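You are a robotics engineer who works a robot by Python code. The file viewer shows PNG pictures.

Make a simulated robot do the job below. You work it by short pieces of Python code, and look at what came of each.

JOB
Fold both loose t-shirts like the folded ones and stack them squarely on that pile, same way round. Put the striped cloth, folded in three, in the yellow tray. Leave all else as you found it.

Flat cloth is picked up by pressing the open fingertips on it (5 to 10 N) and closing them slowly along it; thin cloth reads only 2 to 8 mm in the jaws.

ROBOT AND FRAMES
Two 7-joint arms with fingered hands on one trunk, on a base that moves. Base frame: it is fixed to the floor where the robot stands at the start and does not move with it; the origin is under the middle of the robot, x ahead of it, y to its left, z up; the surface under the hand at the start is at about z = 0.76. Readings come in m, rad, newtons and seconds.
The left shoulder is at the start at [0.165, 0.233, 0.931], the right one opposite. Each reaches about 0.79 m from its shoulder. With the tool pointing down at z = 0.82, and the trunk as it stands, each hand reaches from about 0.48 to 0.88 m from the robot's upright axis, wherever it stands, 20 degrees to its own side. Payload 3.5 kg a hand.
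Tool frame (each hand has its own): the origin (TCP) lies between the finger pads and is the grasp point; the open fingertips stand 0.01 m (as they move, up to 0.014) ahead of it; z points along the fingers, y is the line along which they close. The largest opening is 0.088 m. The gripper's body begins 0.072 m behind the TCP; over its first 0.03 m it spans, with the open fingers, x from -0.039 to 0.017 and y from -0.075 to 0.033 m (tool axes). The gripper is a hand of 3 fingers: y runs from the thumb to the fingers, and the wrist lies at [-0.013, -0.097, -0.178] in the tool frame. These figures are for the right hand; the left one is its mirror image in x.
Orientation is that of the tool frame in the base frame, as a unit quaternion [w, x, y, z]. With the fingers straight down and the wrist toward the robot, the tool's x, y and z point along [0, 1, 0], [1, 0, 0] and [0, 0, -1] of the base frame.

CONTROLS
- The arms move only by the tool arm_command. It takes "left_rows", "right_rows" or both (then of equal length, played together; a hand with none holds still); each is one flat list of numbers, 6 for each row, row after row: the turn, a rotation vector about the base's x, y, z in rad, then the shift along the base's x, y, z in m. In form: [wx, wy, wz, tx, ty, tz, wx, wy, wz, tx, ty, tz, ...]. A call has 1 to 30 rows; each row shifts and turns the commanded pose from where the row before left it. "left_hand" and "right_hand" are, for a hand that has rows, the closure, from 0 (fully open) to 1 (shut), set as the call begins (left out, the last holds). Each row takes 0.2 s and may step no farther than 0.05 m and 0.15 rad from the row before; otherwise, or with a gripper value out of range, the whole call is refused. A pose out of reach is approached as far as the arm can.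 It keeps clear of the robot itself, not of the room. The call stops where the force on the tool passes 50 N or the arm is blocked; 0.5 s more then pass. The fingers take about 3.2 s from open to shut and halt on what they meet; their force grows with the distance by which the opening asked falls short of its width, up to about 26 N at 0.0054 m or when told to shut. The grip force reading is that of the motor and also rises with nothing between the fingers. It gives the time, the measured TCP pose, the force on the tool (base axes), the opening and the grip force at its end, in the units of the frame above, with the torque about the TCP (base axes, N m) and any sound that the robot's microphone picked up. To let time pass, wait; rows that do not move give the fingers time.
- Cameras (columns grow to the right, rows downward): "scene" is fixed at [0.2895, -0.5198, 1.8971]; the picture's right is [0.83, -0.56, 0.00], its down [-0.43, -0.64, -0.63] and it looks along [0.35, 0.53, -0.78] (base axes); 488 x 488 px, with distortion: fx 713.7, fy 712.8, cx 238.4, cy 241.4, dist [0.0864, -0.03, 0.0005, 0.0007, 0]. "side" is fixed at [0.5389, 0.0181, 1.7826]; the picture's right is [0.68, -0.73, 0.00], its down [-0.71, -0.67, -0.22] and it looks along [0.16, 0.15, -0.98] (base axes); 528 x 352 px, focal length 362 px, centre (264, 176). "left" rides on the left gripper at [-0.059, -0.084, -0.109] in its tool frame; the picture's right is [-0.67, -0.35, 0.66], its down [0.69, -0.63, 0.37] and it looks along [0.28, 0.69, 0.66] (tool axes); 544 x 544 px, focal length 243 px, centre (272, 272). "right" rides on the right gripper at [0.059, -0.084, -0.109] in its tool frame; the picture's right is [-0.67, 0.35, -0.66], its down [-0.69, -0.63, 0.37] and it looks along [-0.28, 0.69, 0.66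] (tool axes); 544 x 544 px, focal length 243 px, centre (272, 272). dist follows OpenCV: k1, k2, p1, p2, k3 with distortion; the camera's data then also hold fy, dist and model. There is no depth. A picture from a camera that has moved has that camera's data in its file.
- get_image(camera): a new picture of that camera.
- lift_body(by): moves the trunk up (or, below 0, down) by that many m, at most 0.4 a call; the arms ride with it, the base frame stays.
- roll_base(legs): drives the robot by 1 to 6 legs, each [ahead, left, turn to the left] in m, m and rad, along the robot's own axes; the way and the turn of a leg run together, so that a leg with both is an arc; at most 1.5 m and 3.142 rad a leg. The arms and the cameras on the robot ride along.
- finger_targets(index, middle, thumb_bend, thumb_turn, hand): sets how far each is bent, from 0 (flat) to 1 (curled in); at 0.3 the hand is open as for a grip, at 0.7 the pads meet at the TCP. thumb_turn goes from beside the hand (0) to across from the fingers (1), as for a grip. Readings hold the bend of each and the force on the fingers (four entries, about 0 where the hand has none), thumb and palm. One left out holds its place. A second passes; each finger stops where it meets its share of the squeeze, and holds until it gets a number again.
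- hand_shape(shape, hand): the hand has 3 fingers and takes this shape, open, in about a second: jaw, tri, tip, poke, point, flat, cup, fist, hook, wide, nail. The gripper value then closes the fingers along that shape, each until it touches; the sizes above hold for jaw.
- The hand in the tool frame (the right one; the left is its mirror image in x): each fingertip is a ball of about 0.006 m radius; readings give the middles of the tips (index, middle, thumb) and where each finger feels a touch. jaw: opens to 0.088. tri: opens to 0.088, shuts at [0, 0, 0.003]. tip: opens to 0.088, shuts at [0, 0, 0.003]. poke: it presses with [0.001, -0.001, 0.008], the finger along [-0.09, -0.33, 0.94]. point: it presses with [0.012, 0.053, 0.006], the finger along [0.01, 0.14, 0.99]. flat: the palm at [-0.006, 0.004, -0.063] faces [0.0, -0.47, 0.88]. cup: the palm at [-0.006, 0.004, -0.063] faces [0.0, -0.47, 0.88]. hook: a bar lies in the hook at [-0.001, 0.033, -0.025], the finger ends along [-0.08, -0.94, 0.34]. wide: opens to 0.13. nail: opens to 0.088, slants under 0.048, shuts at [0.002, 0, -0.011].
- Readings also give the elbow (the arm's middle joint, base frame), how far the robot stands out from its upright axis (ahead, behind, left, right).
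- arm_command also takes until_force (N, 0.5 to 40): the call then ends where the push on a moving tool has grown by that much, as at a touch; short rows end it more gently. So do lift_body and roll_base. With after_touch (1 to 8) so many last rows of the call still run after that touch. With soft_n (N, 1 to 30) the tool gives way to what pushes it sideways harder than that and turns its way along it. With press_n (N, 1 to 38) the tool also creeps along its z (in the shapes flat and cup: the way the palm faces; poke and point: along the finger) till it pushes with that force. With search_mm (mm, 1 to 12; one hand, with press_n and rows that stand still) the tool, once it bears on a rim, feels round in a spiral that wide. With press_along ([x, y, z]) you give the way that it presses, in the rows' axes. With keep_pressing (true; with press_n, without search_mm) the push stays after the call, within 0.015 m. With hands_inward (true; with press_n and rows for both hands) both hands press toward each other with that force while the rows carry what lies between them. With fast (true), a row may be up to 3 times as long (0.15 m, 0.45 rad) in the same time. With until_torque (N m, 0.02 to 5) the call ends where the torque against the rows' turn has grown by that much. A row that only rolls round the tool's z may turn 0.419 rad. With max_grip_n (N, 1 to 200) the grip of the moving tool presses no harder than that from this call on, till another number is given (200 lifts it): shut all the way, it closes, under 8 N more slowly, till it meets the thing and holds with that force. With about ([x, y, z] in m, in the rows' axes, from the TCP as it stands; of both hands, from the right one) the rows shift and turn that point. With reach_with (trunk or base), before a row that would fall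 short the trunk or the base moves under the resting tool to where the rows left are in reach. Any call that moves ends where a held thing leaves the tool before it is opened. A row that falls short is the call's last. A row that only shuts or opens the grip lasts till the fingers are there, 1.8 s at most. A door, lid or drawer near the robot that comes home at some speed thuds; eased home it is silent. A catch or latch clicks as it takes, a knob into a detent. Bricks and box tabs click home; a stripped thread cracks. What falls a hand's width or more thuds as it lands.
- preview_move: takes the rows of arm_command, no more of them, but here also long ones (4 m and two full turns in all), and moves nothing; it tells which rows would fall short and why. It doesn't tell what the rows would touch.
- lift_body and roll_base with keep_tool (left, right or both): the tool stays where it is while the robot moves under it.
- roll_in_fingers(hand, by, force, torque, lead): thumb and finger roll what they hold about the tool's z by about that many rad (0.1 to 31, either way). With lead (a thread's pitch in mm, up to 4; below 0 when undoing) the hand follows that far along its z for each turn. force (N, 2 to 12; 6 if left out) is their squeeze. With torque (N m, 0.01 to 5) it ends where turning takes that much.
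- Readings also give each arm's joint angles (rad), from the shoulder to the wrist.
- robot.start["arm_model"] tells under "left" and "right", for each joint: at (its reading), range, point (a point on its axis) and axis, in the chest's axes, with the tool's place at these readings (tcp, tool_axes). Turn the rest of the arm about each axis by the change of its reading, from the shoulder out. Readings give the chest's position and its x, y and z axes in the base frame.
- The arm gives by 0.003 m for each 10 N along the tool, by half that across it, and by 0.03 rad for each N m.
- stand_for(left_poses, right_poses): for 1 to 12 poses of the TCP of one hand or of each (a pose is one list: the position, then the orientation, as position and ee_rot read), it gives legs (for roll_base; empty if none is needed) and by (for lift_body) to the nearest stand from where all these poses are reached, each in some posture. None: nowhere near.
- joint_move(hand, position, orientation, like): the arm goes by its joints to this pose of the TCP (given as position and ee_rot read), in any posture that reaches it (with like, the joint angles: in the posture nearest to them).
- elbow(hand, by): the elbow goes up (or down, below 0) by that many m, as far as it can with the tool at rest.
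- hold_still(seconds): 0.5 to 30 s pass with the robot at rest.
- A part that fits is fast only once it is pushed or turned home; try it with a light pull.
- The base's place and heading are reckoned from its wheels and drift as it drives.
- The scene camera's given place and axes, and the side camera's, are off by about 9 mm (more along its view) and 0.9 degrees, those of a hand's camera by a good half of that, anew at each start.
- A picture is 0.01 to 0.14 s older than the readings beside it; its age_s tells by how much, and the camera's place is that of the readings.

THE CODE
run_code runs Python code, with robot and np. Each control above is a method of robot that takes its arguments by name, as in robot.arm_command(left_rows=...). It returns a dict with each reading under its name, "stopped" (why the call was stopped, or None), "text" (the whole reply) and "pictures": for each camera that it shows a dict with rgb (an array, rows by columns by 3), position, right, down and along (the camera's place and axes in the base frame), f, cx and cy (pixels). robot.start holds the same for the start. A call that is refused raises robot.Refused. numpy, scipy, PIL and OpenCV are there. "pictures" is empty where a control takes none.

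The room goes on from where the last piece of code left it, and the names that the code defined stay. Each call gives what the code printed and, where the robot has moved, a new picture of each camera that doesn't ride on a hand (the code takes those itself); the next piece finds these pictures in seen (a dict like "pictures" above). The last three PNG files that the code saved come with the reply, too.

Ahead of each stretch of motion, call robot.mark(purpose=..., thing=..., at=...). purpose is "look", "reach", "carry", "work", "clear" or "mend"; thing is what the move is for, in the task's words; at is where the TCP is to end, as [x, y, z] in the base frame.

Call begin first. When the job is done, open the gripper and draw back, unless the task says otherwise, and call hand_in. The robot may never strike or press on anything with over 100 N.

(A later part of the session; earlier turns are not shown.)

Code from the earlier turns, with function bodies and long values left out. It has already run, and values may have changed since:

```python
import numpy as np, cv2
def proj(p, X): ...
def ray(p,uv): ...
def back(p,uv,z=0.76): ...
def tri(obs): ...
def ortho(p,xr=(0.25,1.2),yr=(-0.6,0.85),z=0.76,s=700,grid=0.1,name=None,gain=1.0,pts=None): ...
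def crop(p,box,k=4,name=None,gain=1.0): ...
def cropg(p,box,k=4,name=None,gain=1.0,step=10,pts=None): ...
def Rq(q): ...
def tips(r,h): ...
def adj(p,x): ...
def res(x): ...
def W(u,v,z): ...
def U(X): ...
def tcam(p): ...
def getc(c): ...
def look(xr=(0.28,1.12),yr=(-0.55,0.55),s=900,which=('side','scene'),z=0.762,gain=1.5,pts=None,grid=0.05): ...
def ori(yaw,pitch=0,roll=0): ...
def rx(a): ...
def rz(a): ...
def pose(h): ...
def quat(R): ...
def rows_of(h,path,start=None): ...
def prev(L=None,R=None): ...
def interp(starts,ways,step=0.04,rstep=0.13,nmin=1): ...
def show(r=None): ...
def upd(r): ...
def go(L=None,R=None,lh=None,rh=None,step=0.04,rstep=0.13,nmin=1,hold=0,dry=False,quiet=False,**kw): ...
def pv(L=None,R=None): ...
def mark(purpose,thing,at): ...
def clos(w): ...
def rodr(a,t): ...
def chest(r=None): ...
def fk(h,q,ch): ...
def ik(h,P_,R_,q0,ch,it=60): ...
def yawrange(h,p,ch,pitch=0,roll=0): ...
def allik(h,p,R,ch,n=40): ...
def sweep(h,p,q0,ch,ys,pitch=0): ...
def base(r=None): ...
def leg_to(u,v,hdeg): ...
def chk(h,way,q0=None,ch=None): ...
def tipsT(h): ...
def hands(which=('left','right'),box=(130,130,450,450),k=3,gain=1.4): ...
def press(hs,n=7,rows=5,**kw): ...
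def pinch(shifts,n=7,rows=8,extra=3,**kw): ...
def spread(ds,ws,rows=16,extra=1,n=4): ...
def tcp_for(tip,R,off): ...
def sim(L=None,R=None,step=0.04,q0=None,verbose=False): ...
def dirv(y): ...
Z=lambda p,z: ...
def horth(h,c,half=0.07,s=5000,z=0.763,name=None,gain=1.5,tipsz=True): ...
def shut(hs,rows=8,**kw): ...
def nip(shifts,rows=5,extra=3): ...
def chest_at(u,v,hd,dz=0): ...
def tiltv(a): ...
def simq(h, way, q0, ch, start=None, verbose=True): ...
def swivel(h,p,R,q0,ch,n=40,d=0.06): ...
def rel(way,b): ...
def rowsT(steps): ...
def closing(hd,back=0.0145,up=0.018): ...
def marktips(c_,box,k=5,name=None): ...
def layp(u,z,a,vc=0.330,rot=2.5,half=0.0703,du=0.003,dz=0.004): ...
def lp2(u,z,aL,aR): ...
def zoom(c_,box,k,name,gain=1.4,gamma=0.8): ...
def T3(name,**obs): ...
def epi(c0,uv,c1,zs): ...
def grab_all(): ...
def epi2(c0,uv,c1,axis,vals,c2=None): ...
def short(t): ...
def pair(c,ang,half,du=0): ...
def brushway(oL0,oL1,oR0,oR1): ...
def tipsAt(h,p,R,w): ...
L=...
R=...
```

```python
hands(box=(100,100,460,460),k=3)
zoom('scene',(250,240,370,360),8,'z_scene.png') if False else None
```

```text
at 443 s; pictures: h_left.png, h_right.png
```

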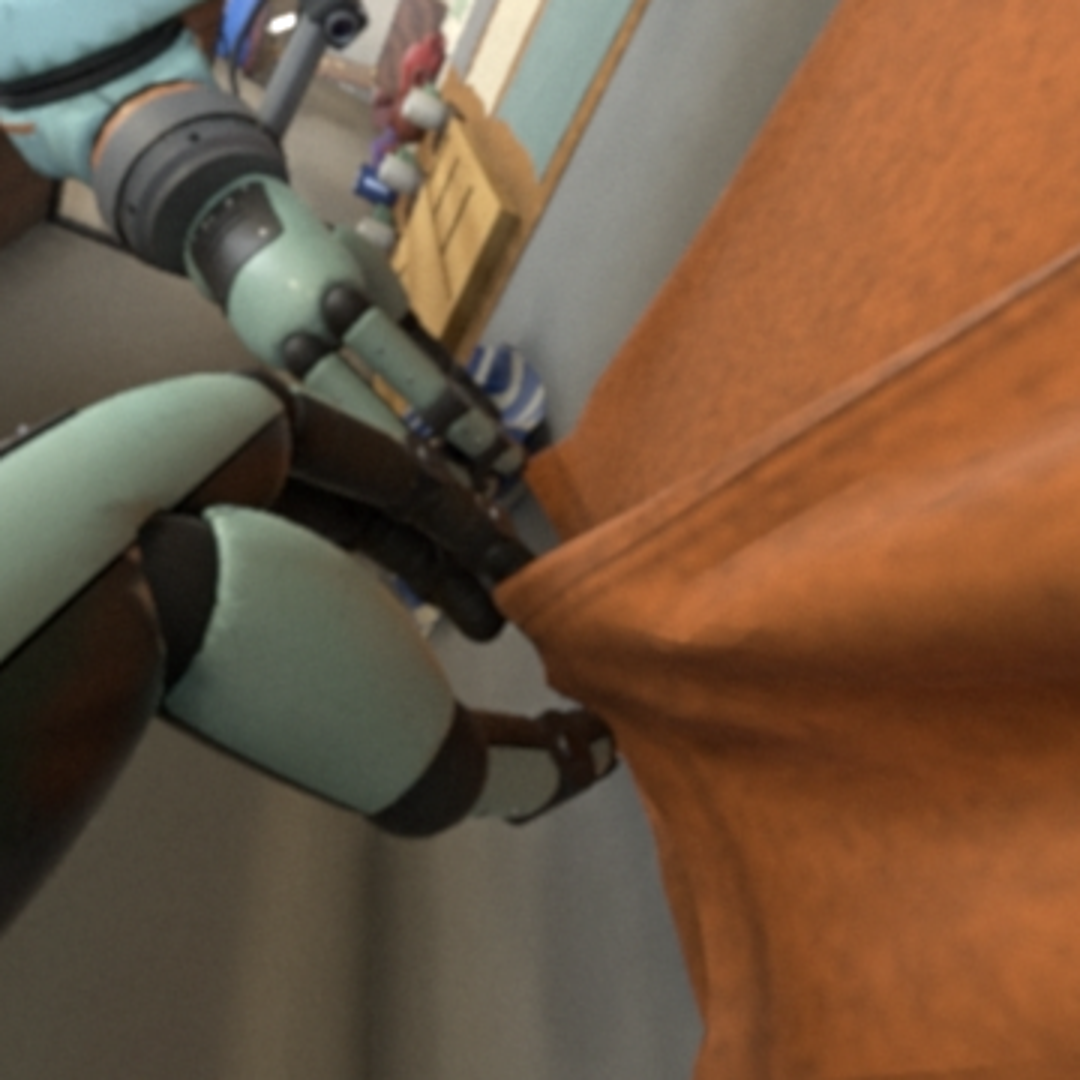

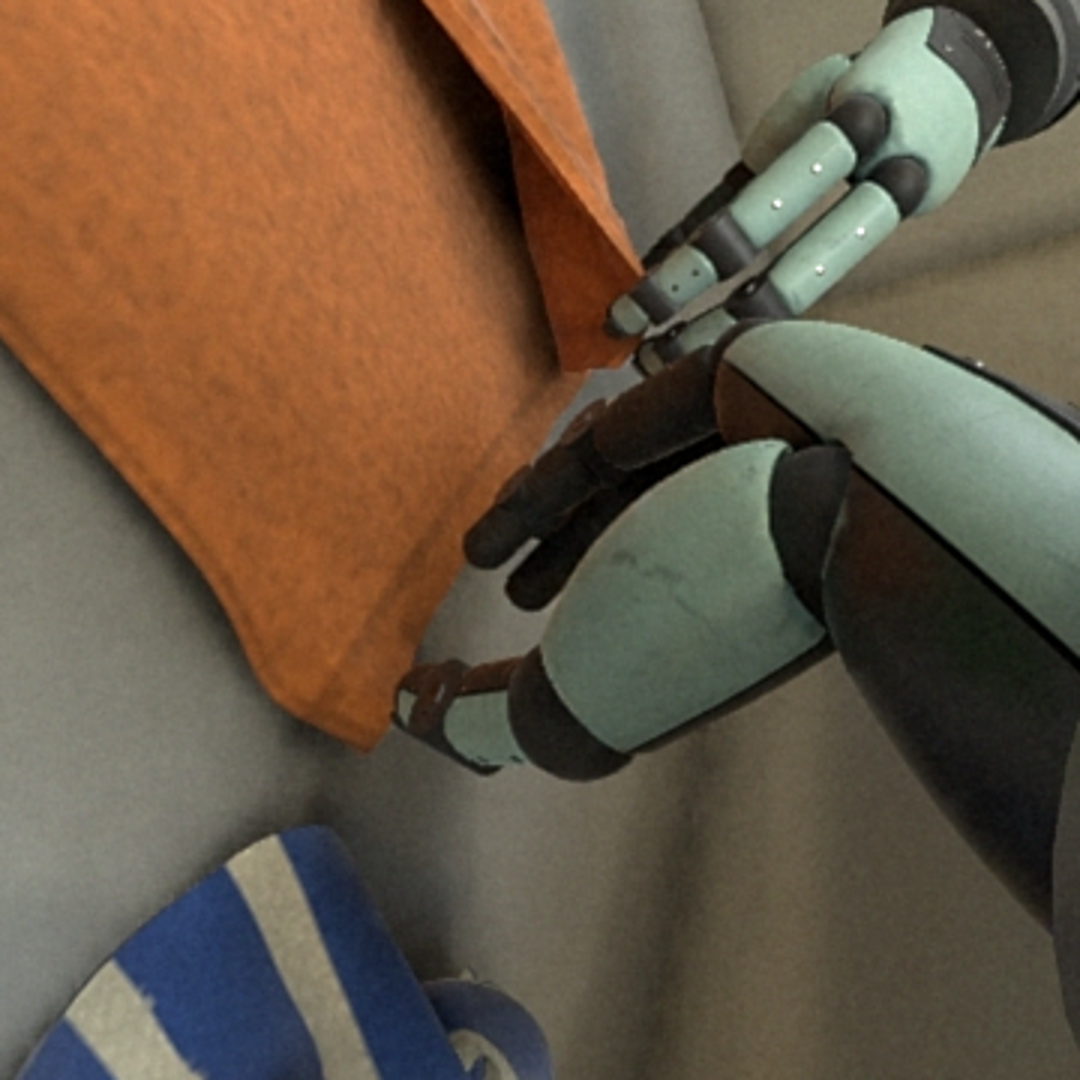

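```python
grab_all()
T3('corner',left=(265.7,298.3),right=(314.3,190))
print(tipsT('left'))
zoom('left',(235,260,345,400),8,'z_left.png',gain=1.8)
zoom('right',(250,130,370,250),8,'z_right.png',gain=1.8)
zoom('side',(270,120,370,200),10,'z_side.png',gain=1.6)
```

```text
corner [ 0.8259 -0.1294  0.8229] [0.0036 0.0036]
[[ 0.8318 -0.1411  0.816 ]
 [ 0.8446 -0.14    0.8195]
 [ 0.8354 -0.0994  0.8084]]
at 443 s; pictures: z_left.png, z_right.png, z_side.png
```

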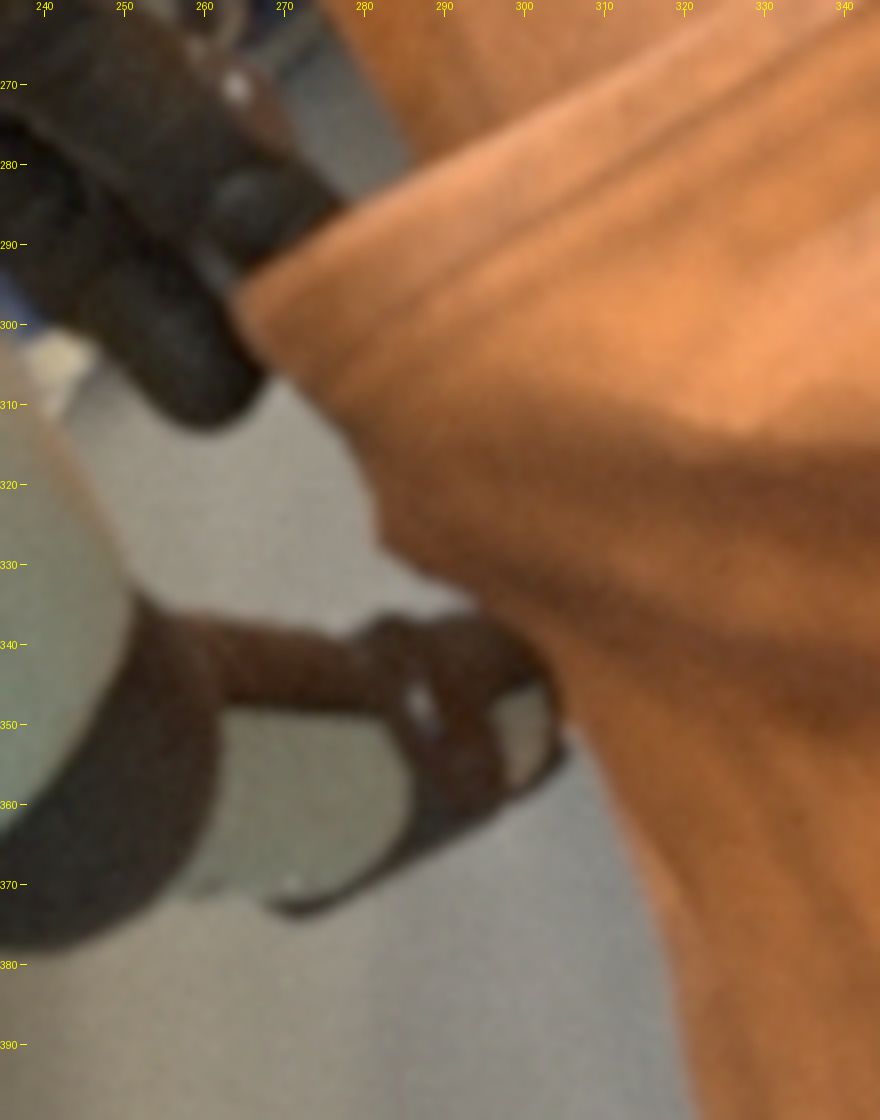

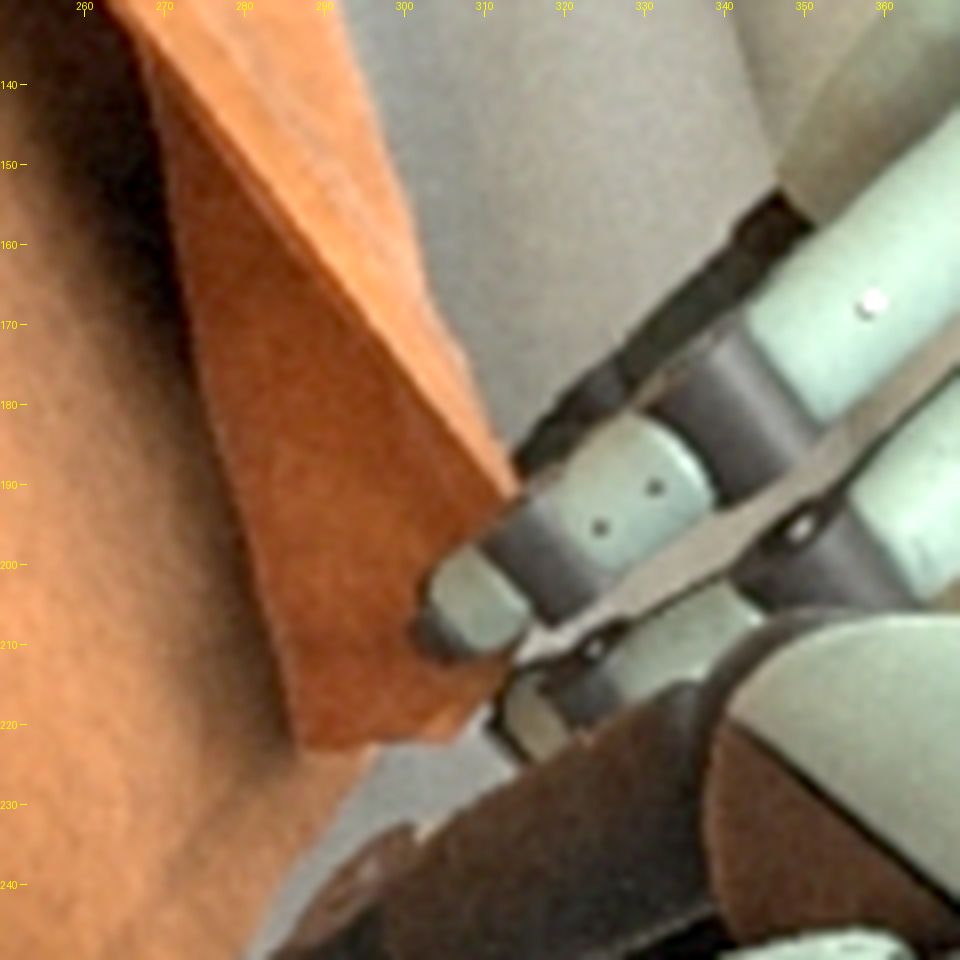

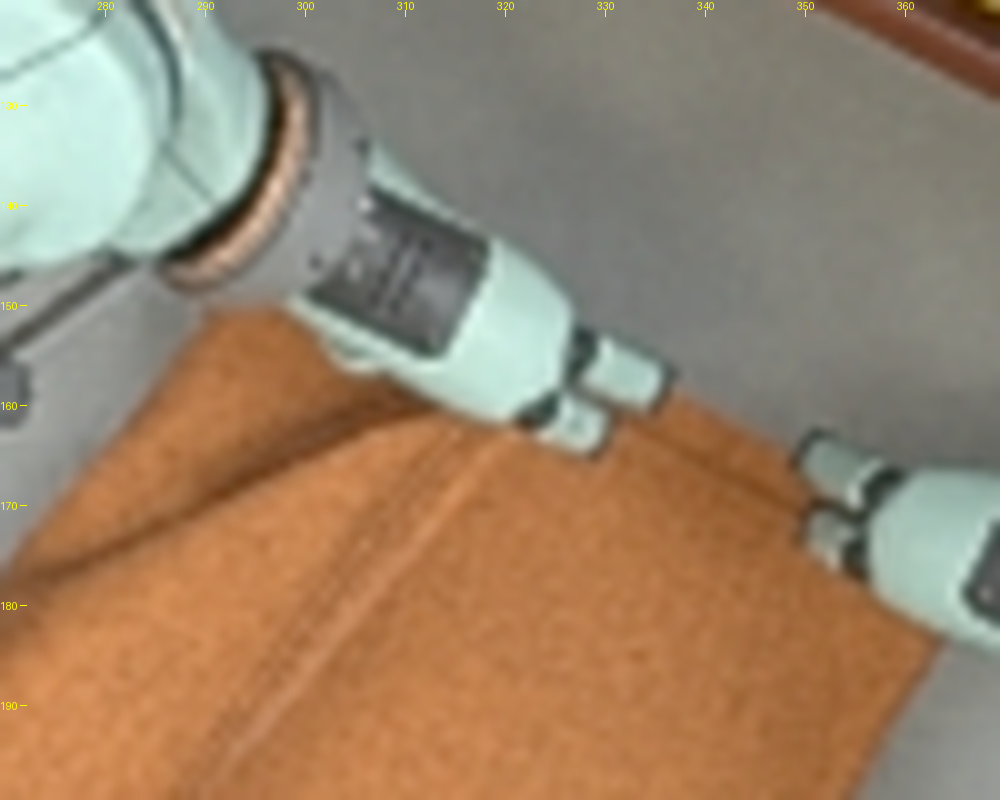

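```python
mark('mend','orange t-shirt, left hem corner',(0.84,0.005,0.83))
nip({'left':(0,-0.012,0.002)},rows=5,extra=2)
L=[((0.836,-0.095,0.845),ori(-88,6,18)),((0.836,-0.045,0.852),ori(-88,0,20)),((0.838,-0.005,0.84),ori(-88,-3,21)),((0.840,0.012,0.825),ori(-88,-3,21))]
sim(L=L)
hands(('left',),box=(130,130,450,450),k=3)
```

```text
t=445.5 stopped=None
 left: p=[ 0.8353 -0.1309  0.8173] F=[0.4 0.1 0. ] w=0.0000 g=26.3 ff=[0.0, 0.1, 0.1, 0.0, 0.1, 0.0] elb=[0.534 0.12  0.915] q=[ 1.9   0.37 -0.62  0.61  1.98 -1.37 -0.8 ]
 right: p=[ 0.8492 -0.2426  0.8023] F=[0.5 0.2 0.4] w=0.0275 g=0.1 ff=[0.0, 0.0, 0.2, 0.1, 0.0, 0.1] elb=[ 0.526 -0.396  0.928] q=[ 1.84  0.76 -0.83  0.67  2.32 -1.62 -0.99] ["left joints allow a turn about the tool's z of: [0.0, -2.443]", 'stops so far: 1']
 left: maxerr 0.000 elbow zmin 0.916 v[0.12,0.21] end [0.53 0.21 0.92] wrist zmin 0.99 zmax 1.02 umax 0.79 vmax 0.10 qend [ 1.83  0.65 -0.69  0.88  1.93 -1.57 -0.67] q4[0.57,0.88]
7 rows: every row is in reach
at 446 s; pictures: scene, side, h_left.png
```

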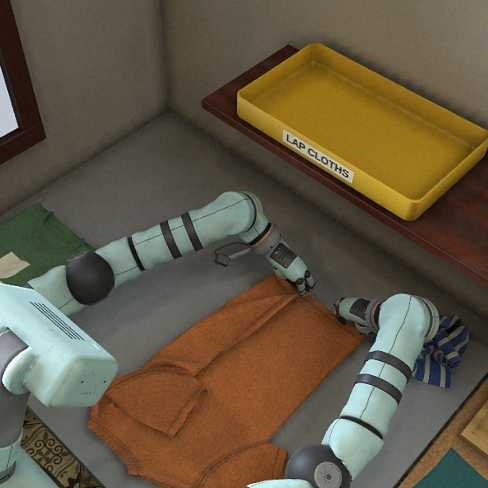

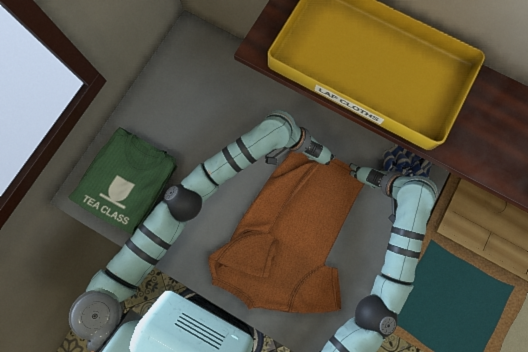

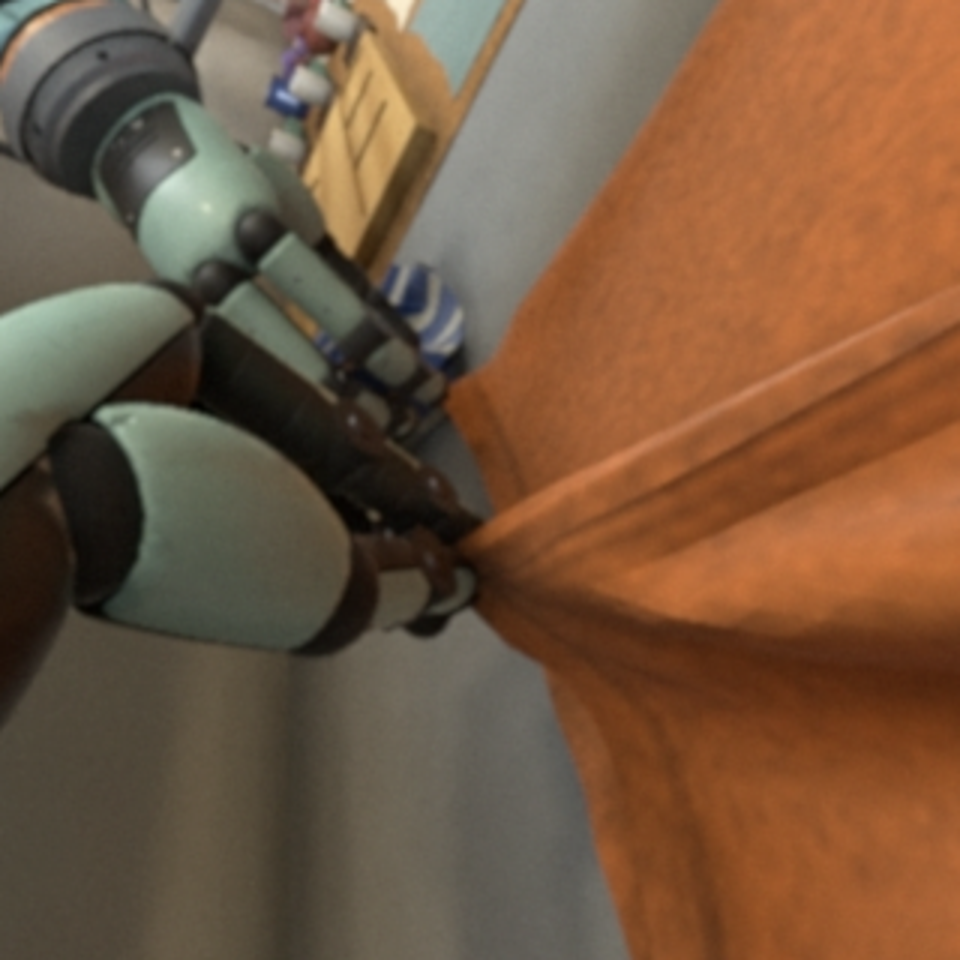

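```python
L=[((0.836,-0.095,0.845),ori(-88,6,18)),((0.836,-0.045,0.852),ori(-88,0,20)),((0.838,-0.005,0.84),ori(-88,-3,21)),((0.840,0.012,0.825),ori(-88,-3,21))]
go(L=L,step=0.02)
look((0.33,0.98),(-0.47,0.2),s=1400,which=('scene',))
hands(box=(60,60,500,500),k=2)
```

```text
t=448.8 stopped=None
 left: p=[0.8394 0.0115 0.8254] F=[-0.6 -0.9  0.9] w=0.0000 g=26.2 ff=[0.1, 0.0, 0.0, 0.0, 0.0, 0.1] elb=[0.528 0.214 0.92 ] q=[ 1.82  0.68 -0.72  0.92  1.95 -1.56 -0.64]
 right: p=[ 0.8492 -0.2424  0.8023] F=[ 0.6 -0.1  0. ] w=0.0275 g=0.0 ff=[0.0, 0.0, 0.1, 0.0, 0.1, 0.1] elb=[ 0.526 -0.395  0.929] q=[ 1.84  0.76 -0.83  0.66  2.32 -1.62 -1.  ] ["left joints allow a turn about the tool's z of: [0.349, -2.967]", 'stops so far: 1']
at 449 s; pictures: scene, side, o_scene.png, h_left.png, h_right.png
```

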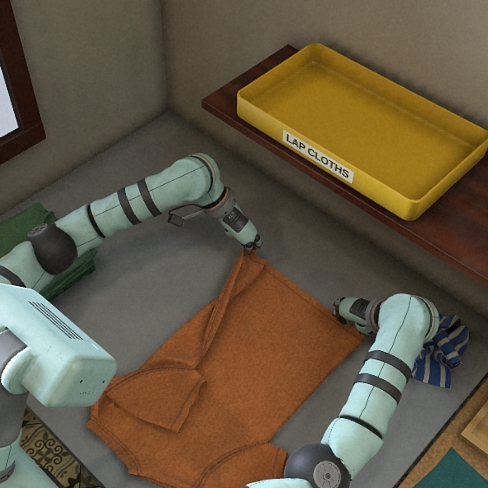

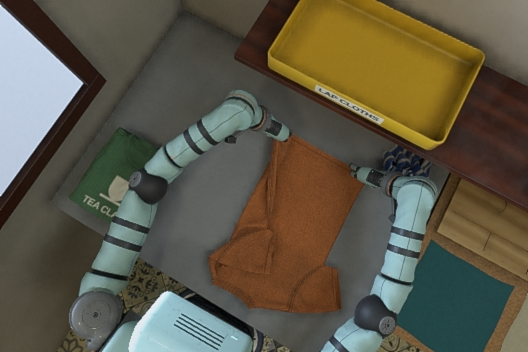

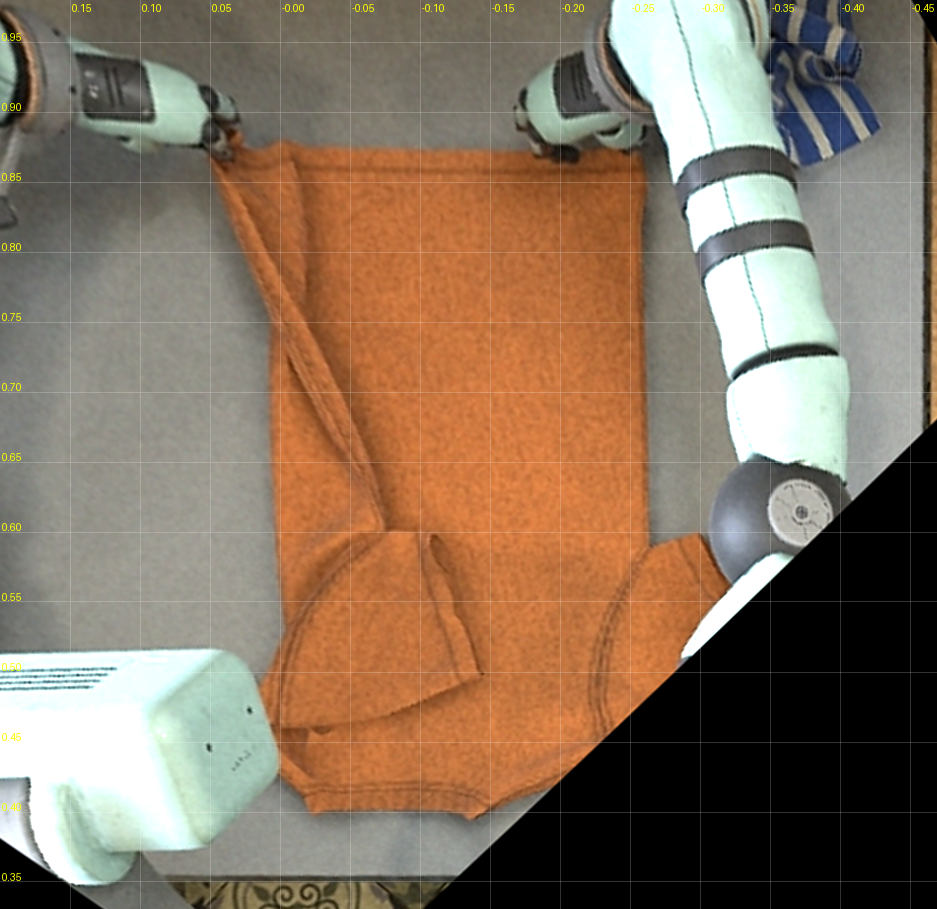

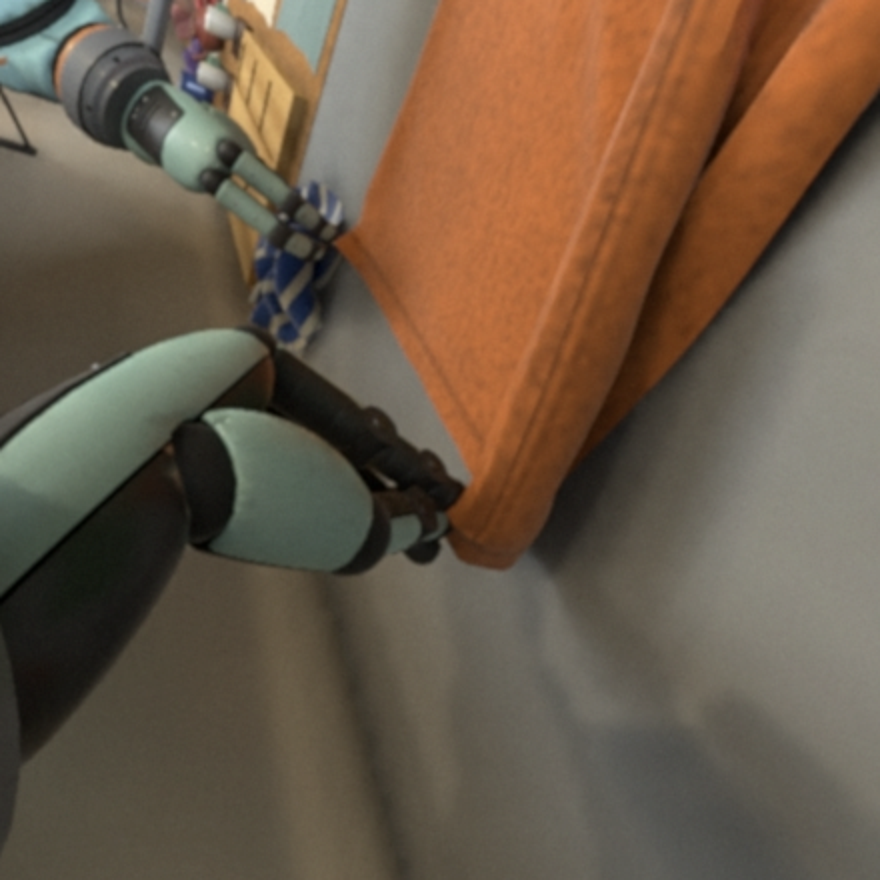

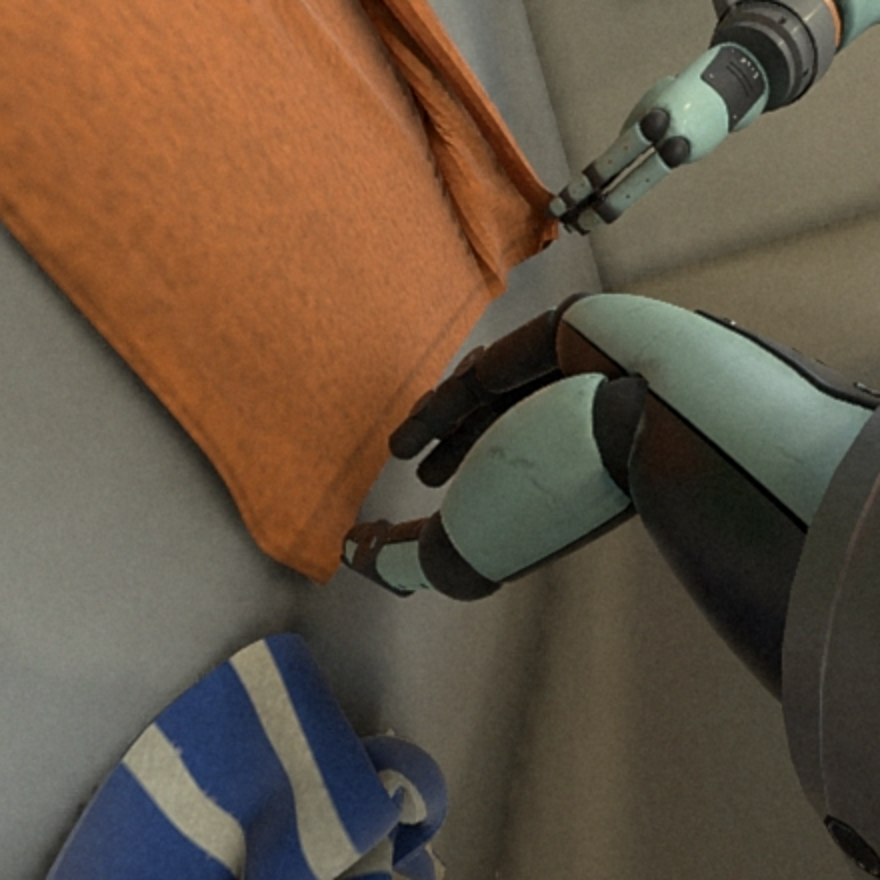

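```python
L=[((0.824,0.052,0.820),ori(-88,-6,20))]
go(L=L,step=0.015)
look((0.33,0.98),(-0.47,0.2),s=1400,which=('scene',))
hands(box=(60,60,500,500),k=2)
```

```text
t=449.9 stopped=None
 left: p=[0.8237 0.0521 0.8197] F=[-0.2 -0.8  1.3] w=0.0000 g=25.9 ff=[0.0, 0.0, 0.0, 0.0, 0.0, 0.0] elb=[0.517 0.25  0.917] q=[ 1.78  0.8  -0.76  1.06  2.   -1.59 -0.59]
 right: p=[ 0.8492 -0.2424  0.8026] F=[0.6 0.1 0.1] w=0.0275 g=0.2 ff=[0.1, 0.1, 0.0, 0.1, 0.0, 0.1] elb=[ 0.526 -0.395  0.929] q=[ 1.84  0.76 -0.83  0.66  2.32 -1.62 -0.99] ["left joints allow a turn about the tool's z of: [0.524, -3.142]", 'stops so far: 1']
at 451 s; pictures: scene, side, o_scene.png, h_left.png, h_right.png
```

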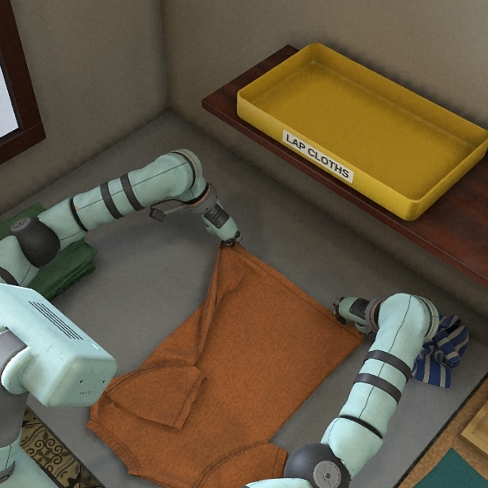

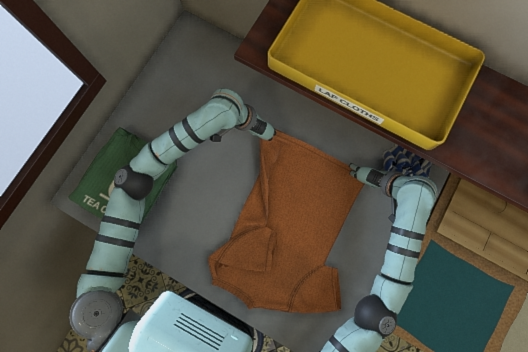

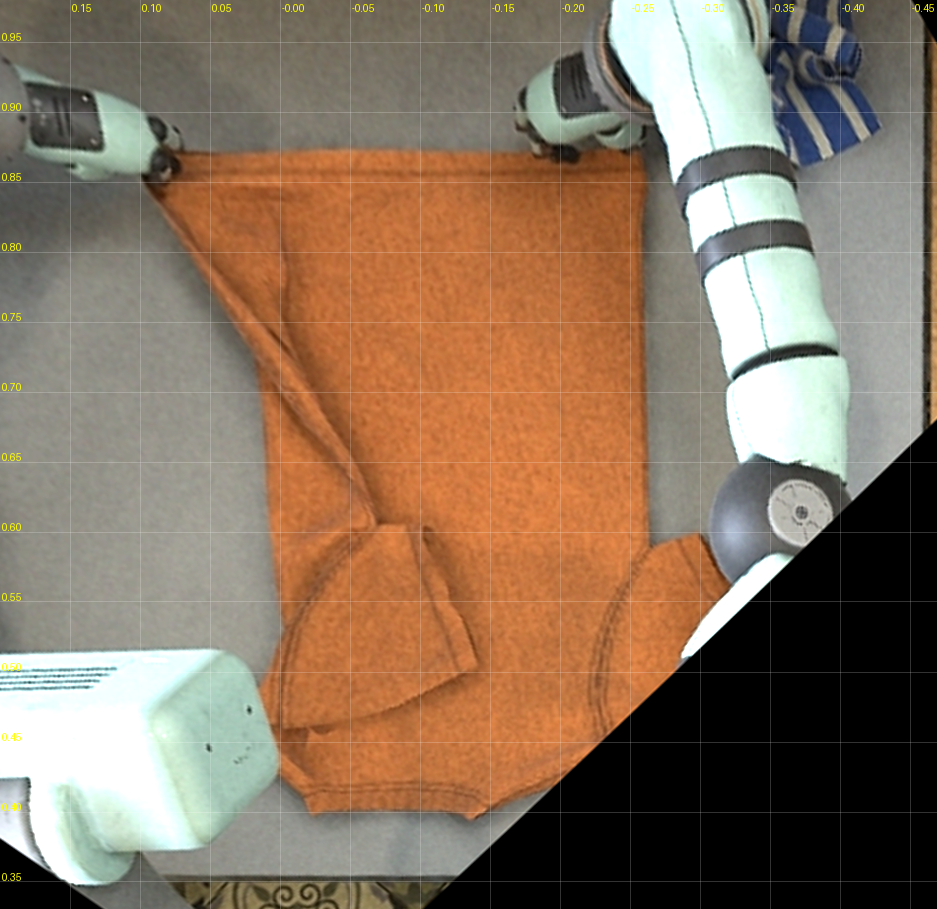

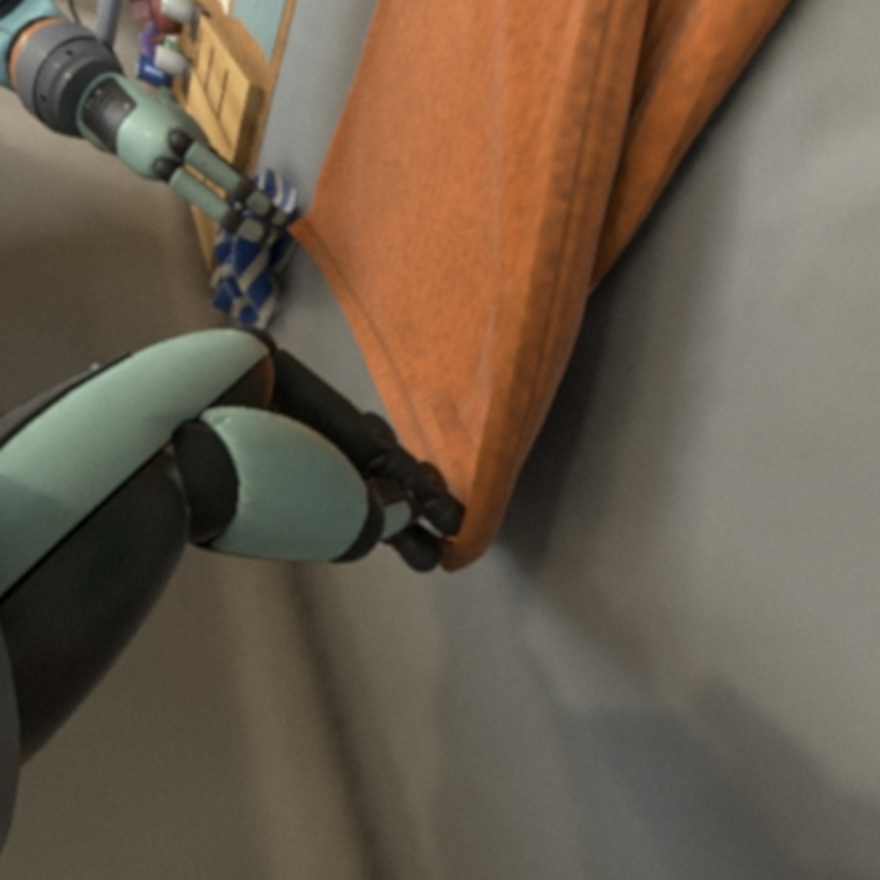

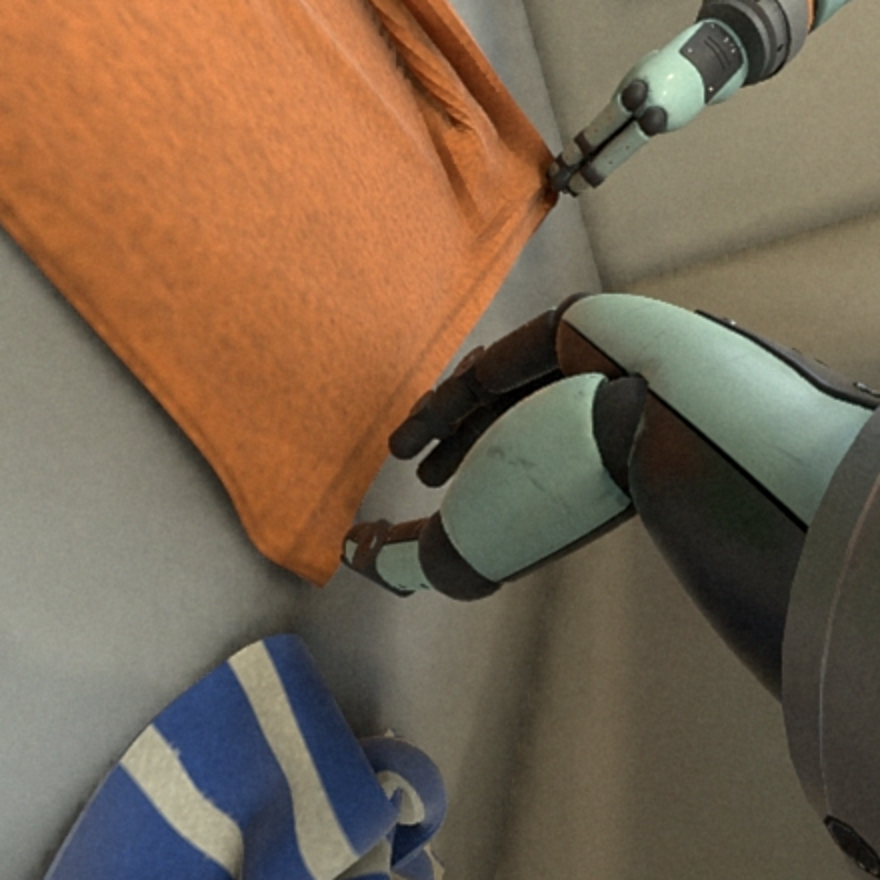

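```python
L=[((0.830,0.028,0.834),ori(-88,-7,20)),((0.842,-0.012,0.832),ori(-88,-10,21)),((0.851,-0.043,0.808),ori(-88,-14,22)),((0.853,-0.056,0.785),ori(-88,-16,23))]
sim(L=L)
mark('mend','orange t-shirt, left hem corner',(0.853,-0.056,0.785))
go(L=L,step=0.02)
look((0.33,0.98),(-0.47,0.2),s=1400,which=('scene',))
hands(box=(60,60,500,500),k=2)
```

```text
left: maxerr 0.000 elbow zmin 0.929 v[0.12,0.22] end [0.54 0.12 0.93] wrist zmin 0.97 zmax 1.02 umax 0.79 vmax 0.10 qend [ 1.96  0.41 -0.92  0.62  1.73 -1.44 -0.62] q4[0.62,0.94]
6 rows: every row is in reach
t=455.8 stopped=None
 left: p=[ 0.8538 -0.0562  0.7844] F=[ 0.6 -0.   0.9] w=0.0000 g=3.0 ff=[0.0, 0.0, 0.0, 0.0, 0.0, 0.0] elb=[0.535 0.128 0.93 ] q=[ 1.95  0.43 -0.9   0.68  1.71 -1.46 -0.57]
 right: p=[ 0.8492 -0.2425  0.8027] F=[ 0.6 -0.  -0.1] w=0.0275 g=0.1 ff=[0.1, 0.1, 0.0, 0.0, 0.0, 0.0] elb=[ 0.526 -0.395  0.929] q=[ 1.84  0.76 -0.83  0.66  2.32 -1.62 -0.99] ["left joints allow a turn about the tool's z of: [0.0, -2.269]", 'stops so far: 1']
at 457 s; pictures: scene, side, o_scene.png, h_left.png, h_right.png
```

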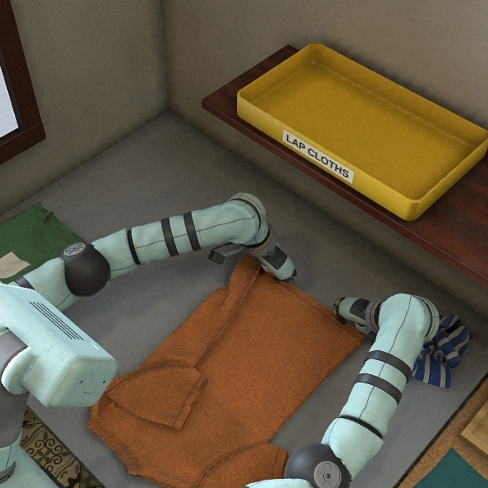

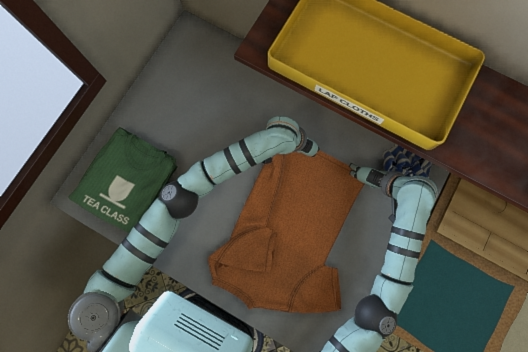

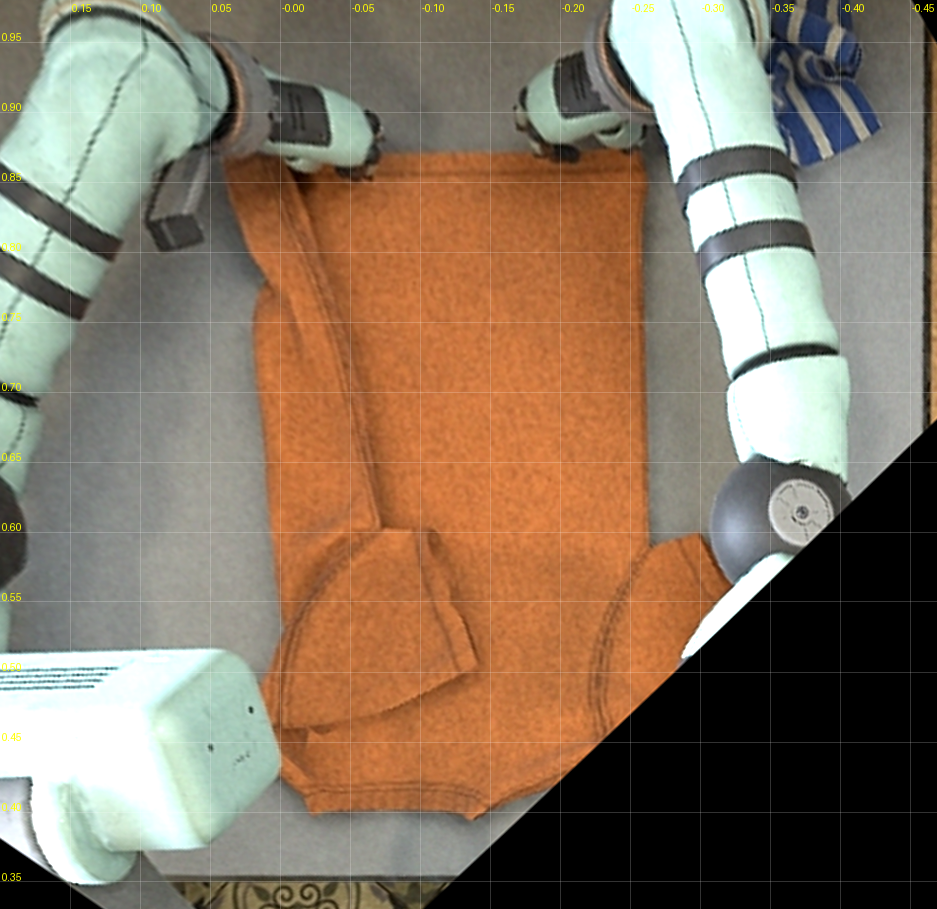

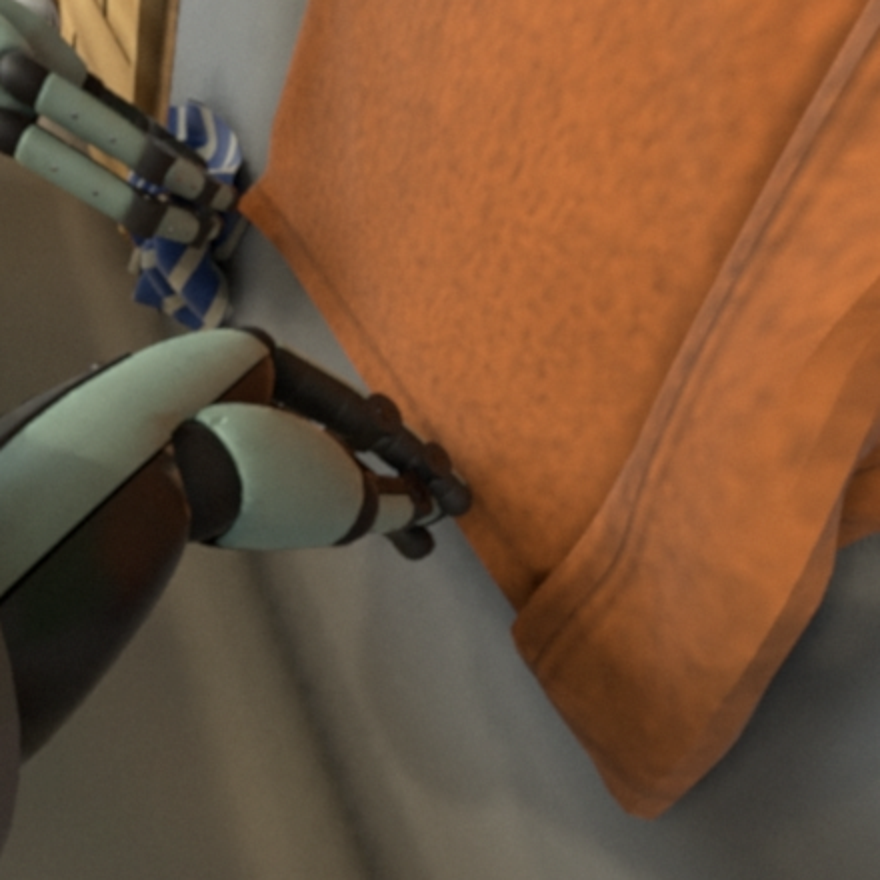

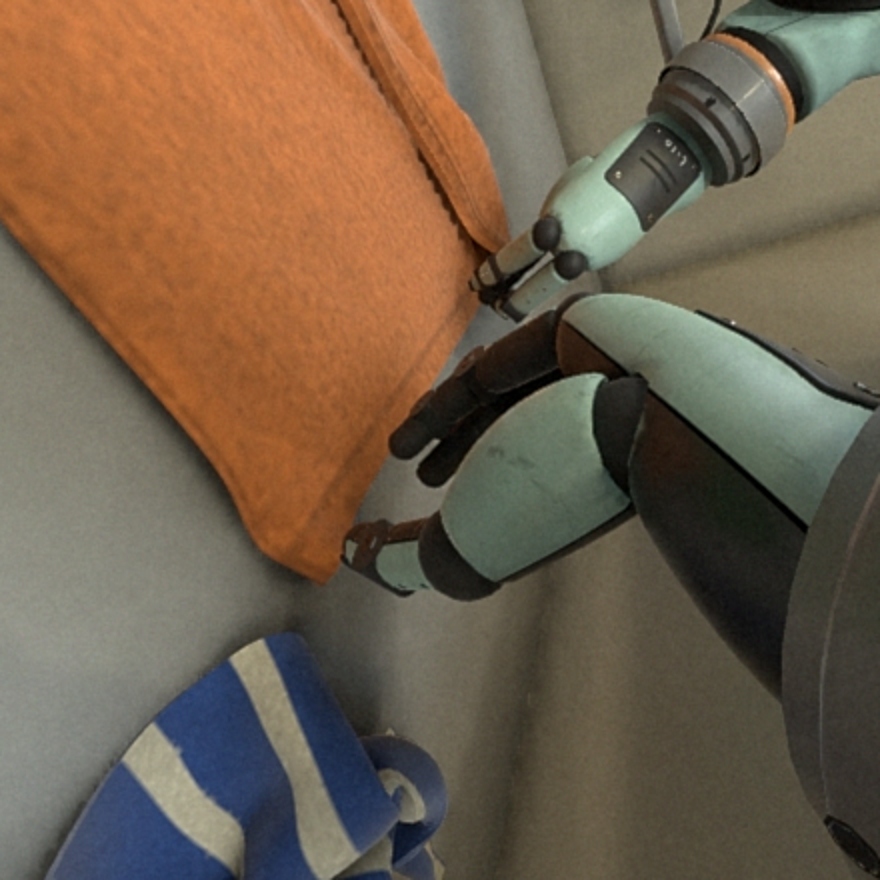

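```python
grab_all()
zoom('left',(280,250,500,480),4,'z_left.png',gain=1.6)
zoom('right',(230,70,340,220),7,'z_right.png',gain=1.5)
zoom('scene',(190,235,310,345),8,'z_scene.png',gain=1.3)
```

```text
at 459 s; pictures: z_left.png, z_right.png, z_scene.png
```

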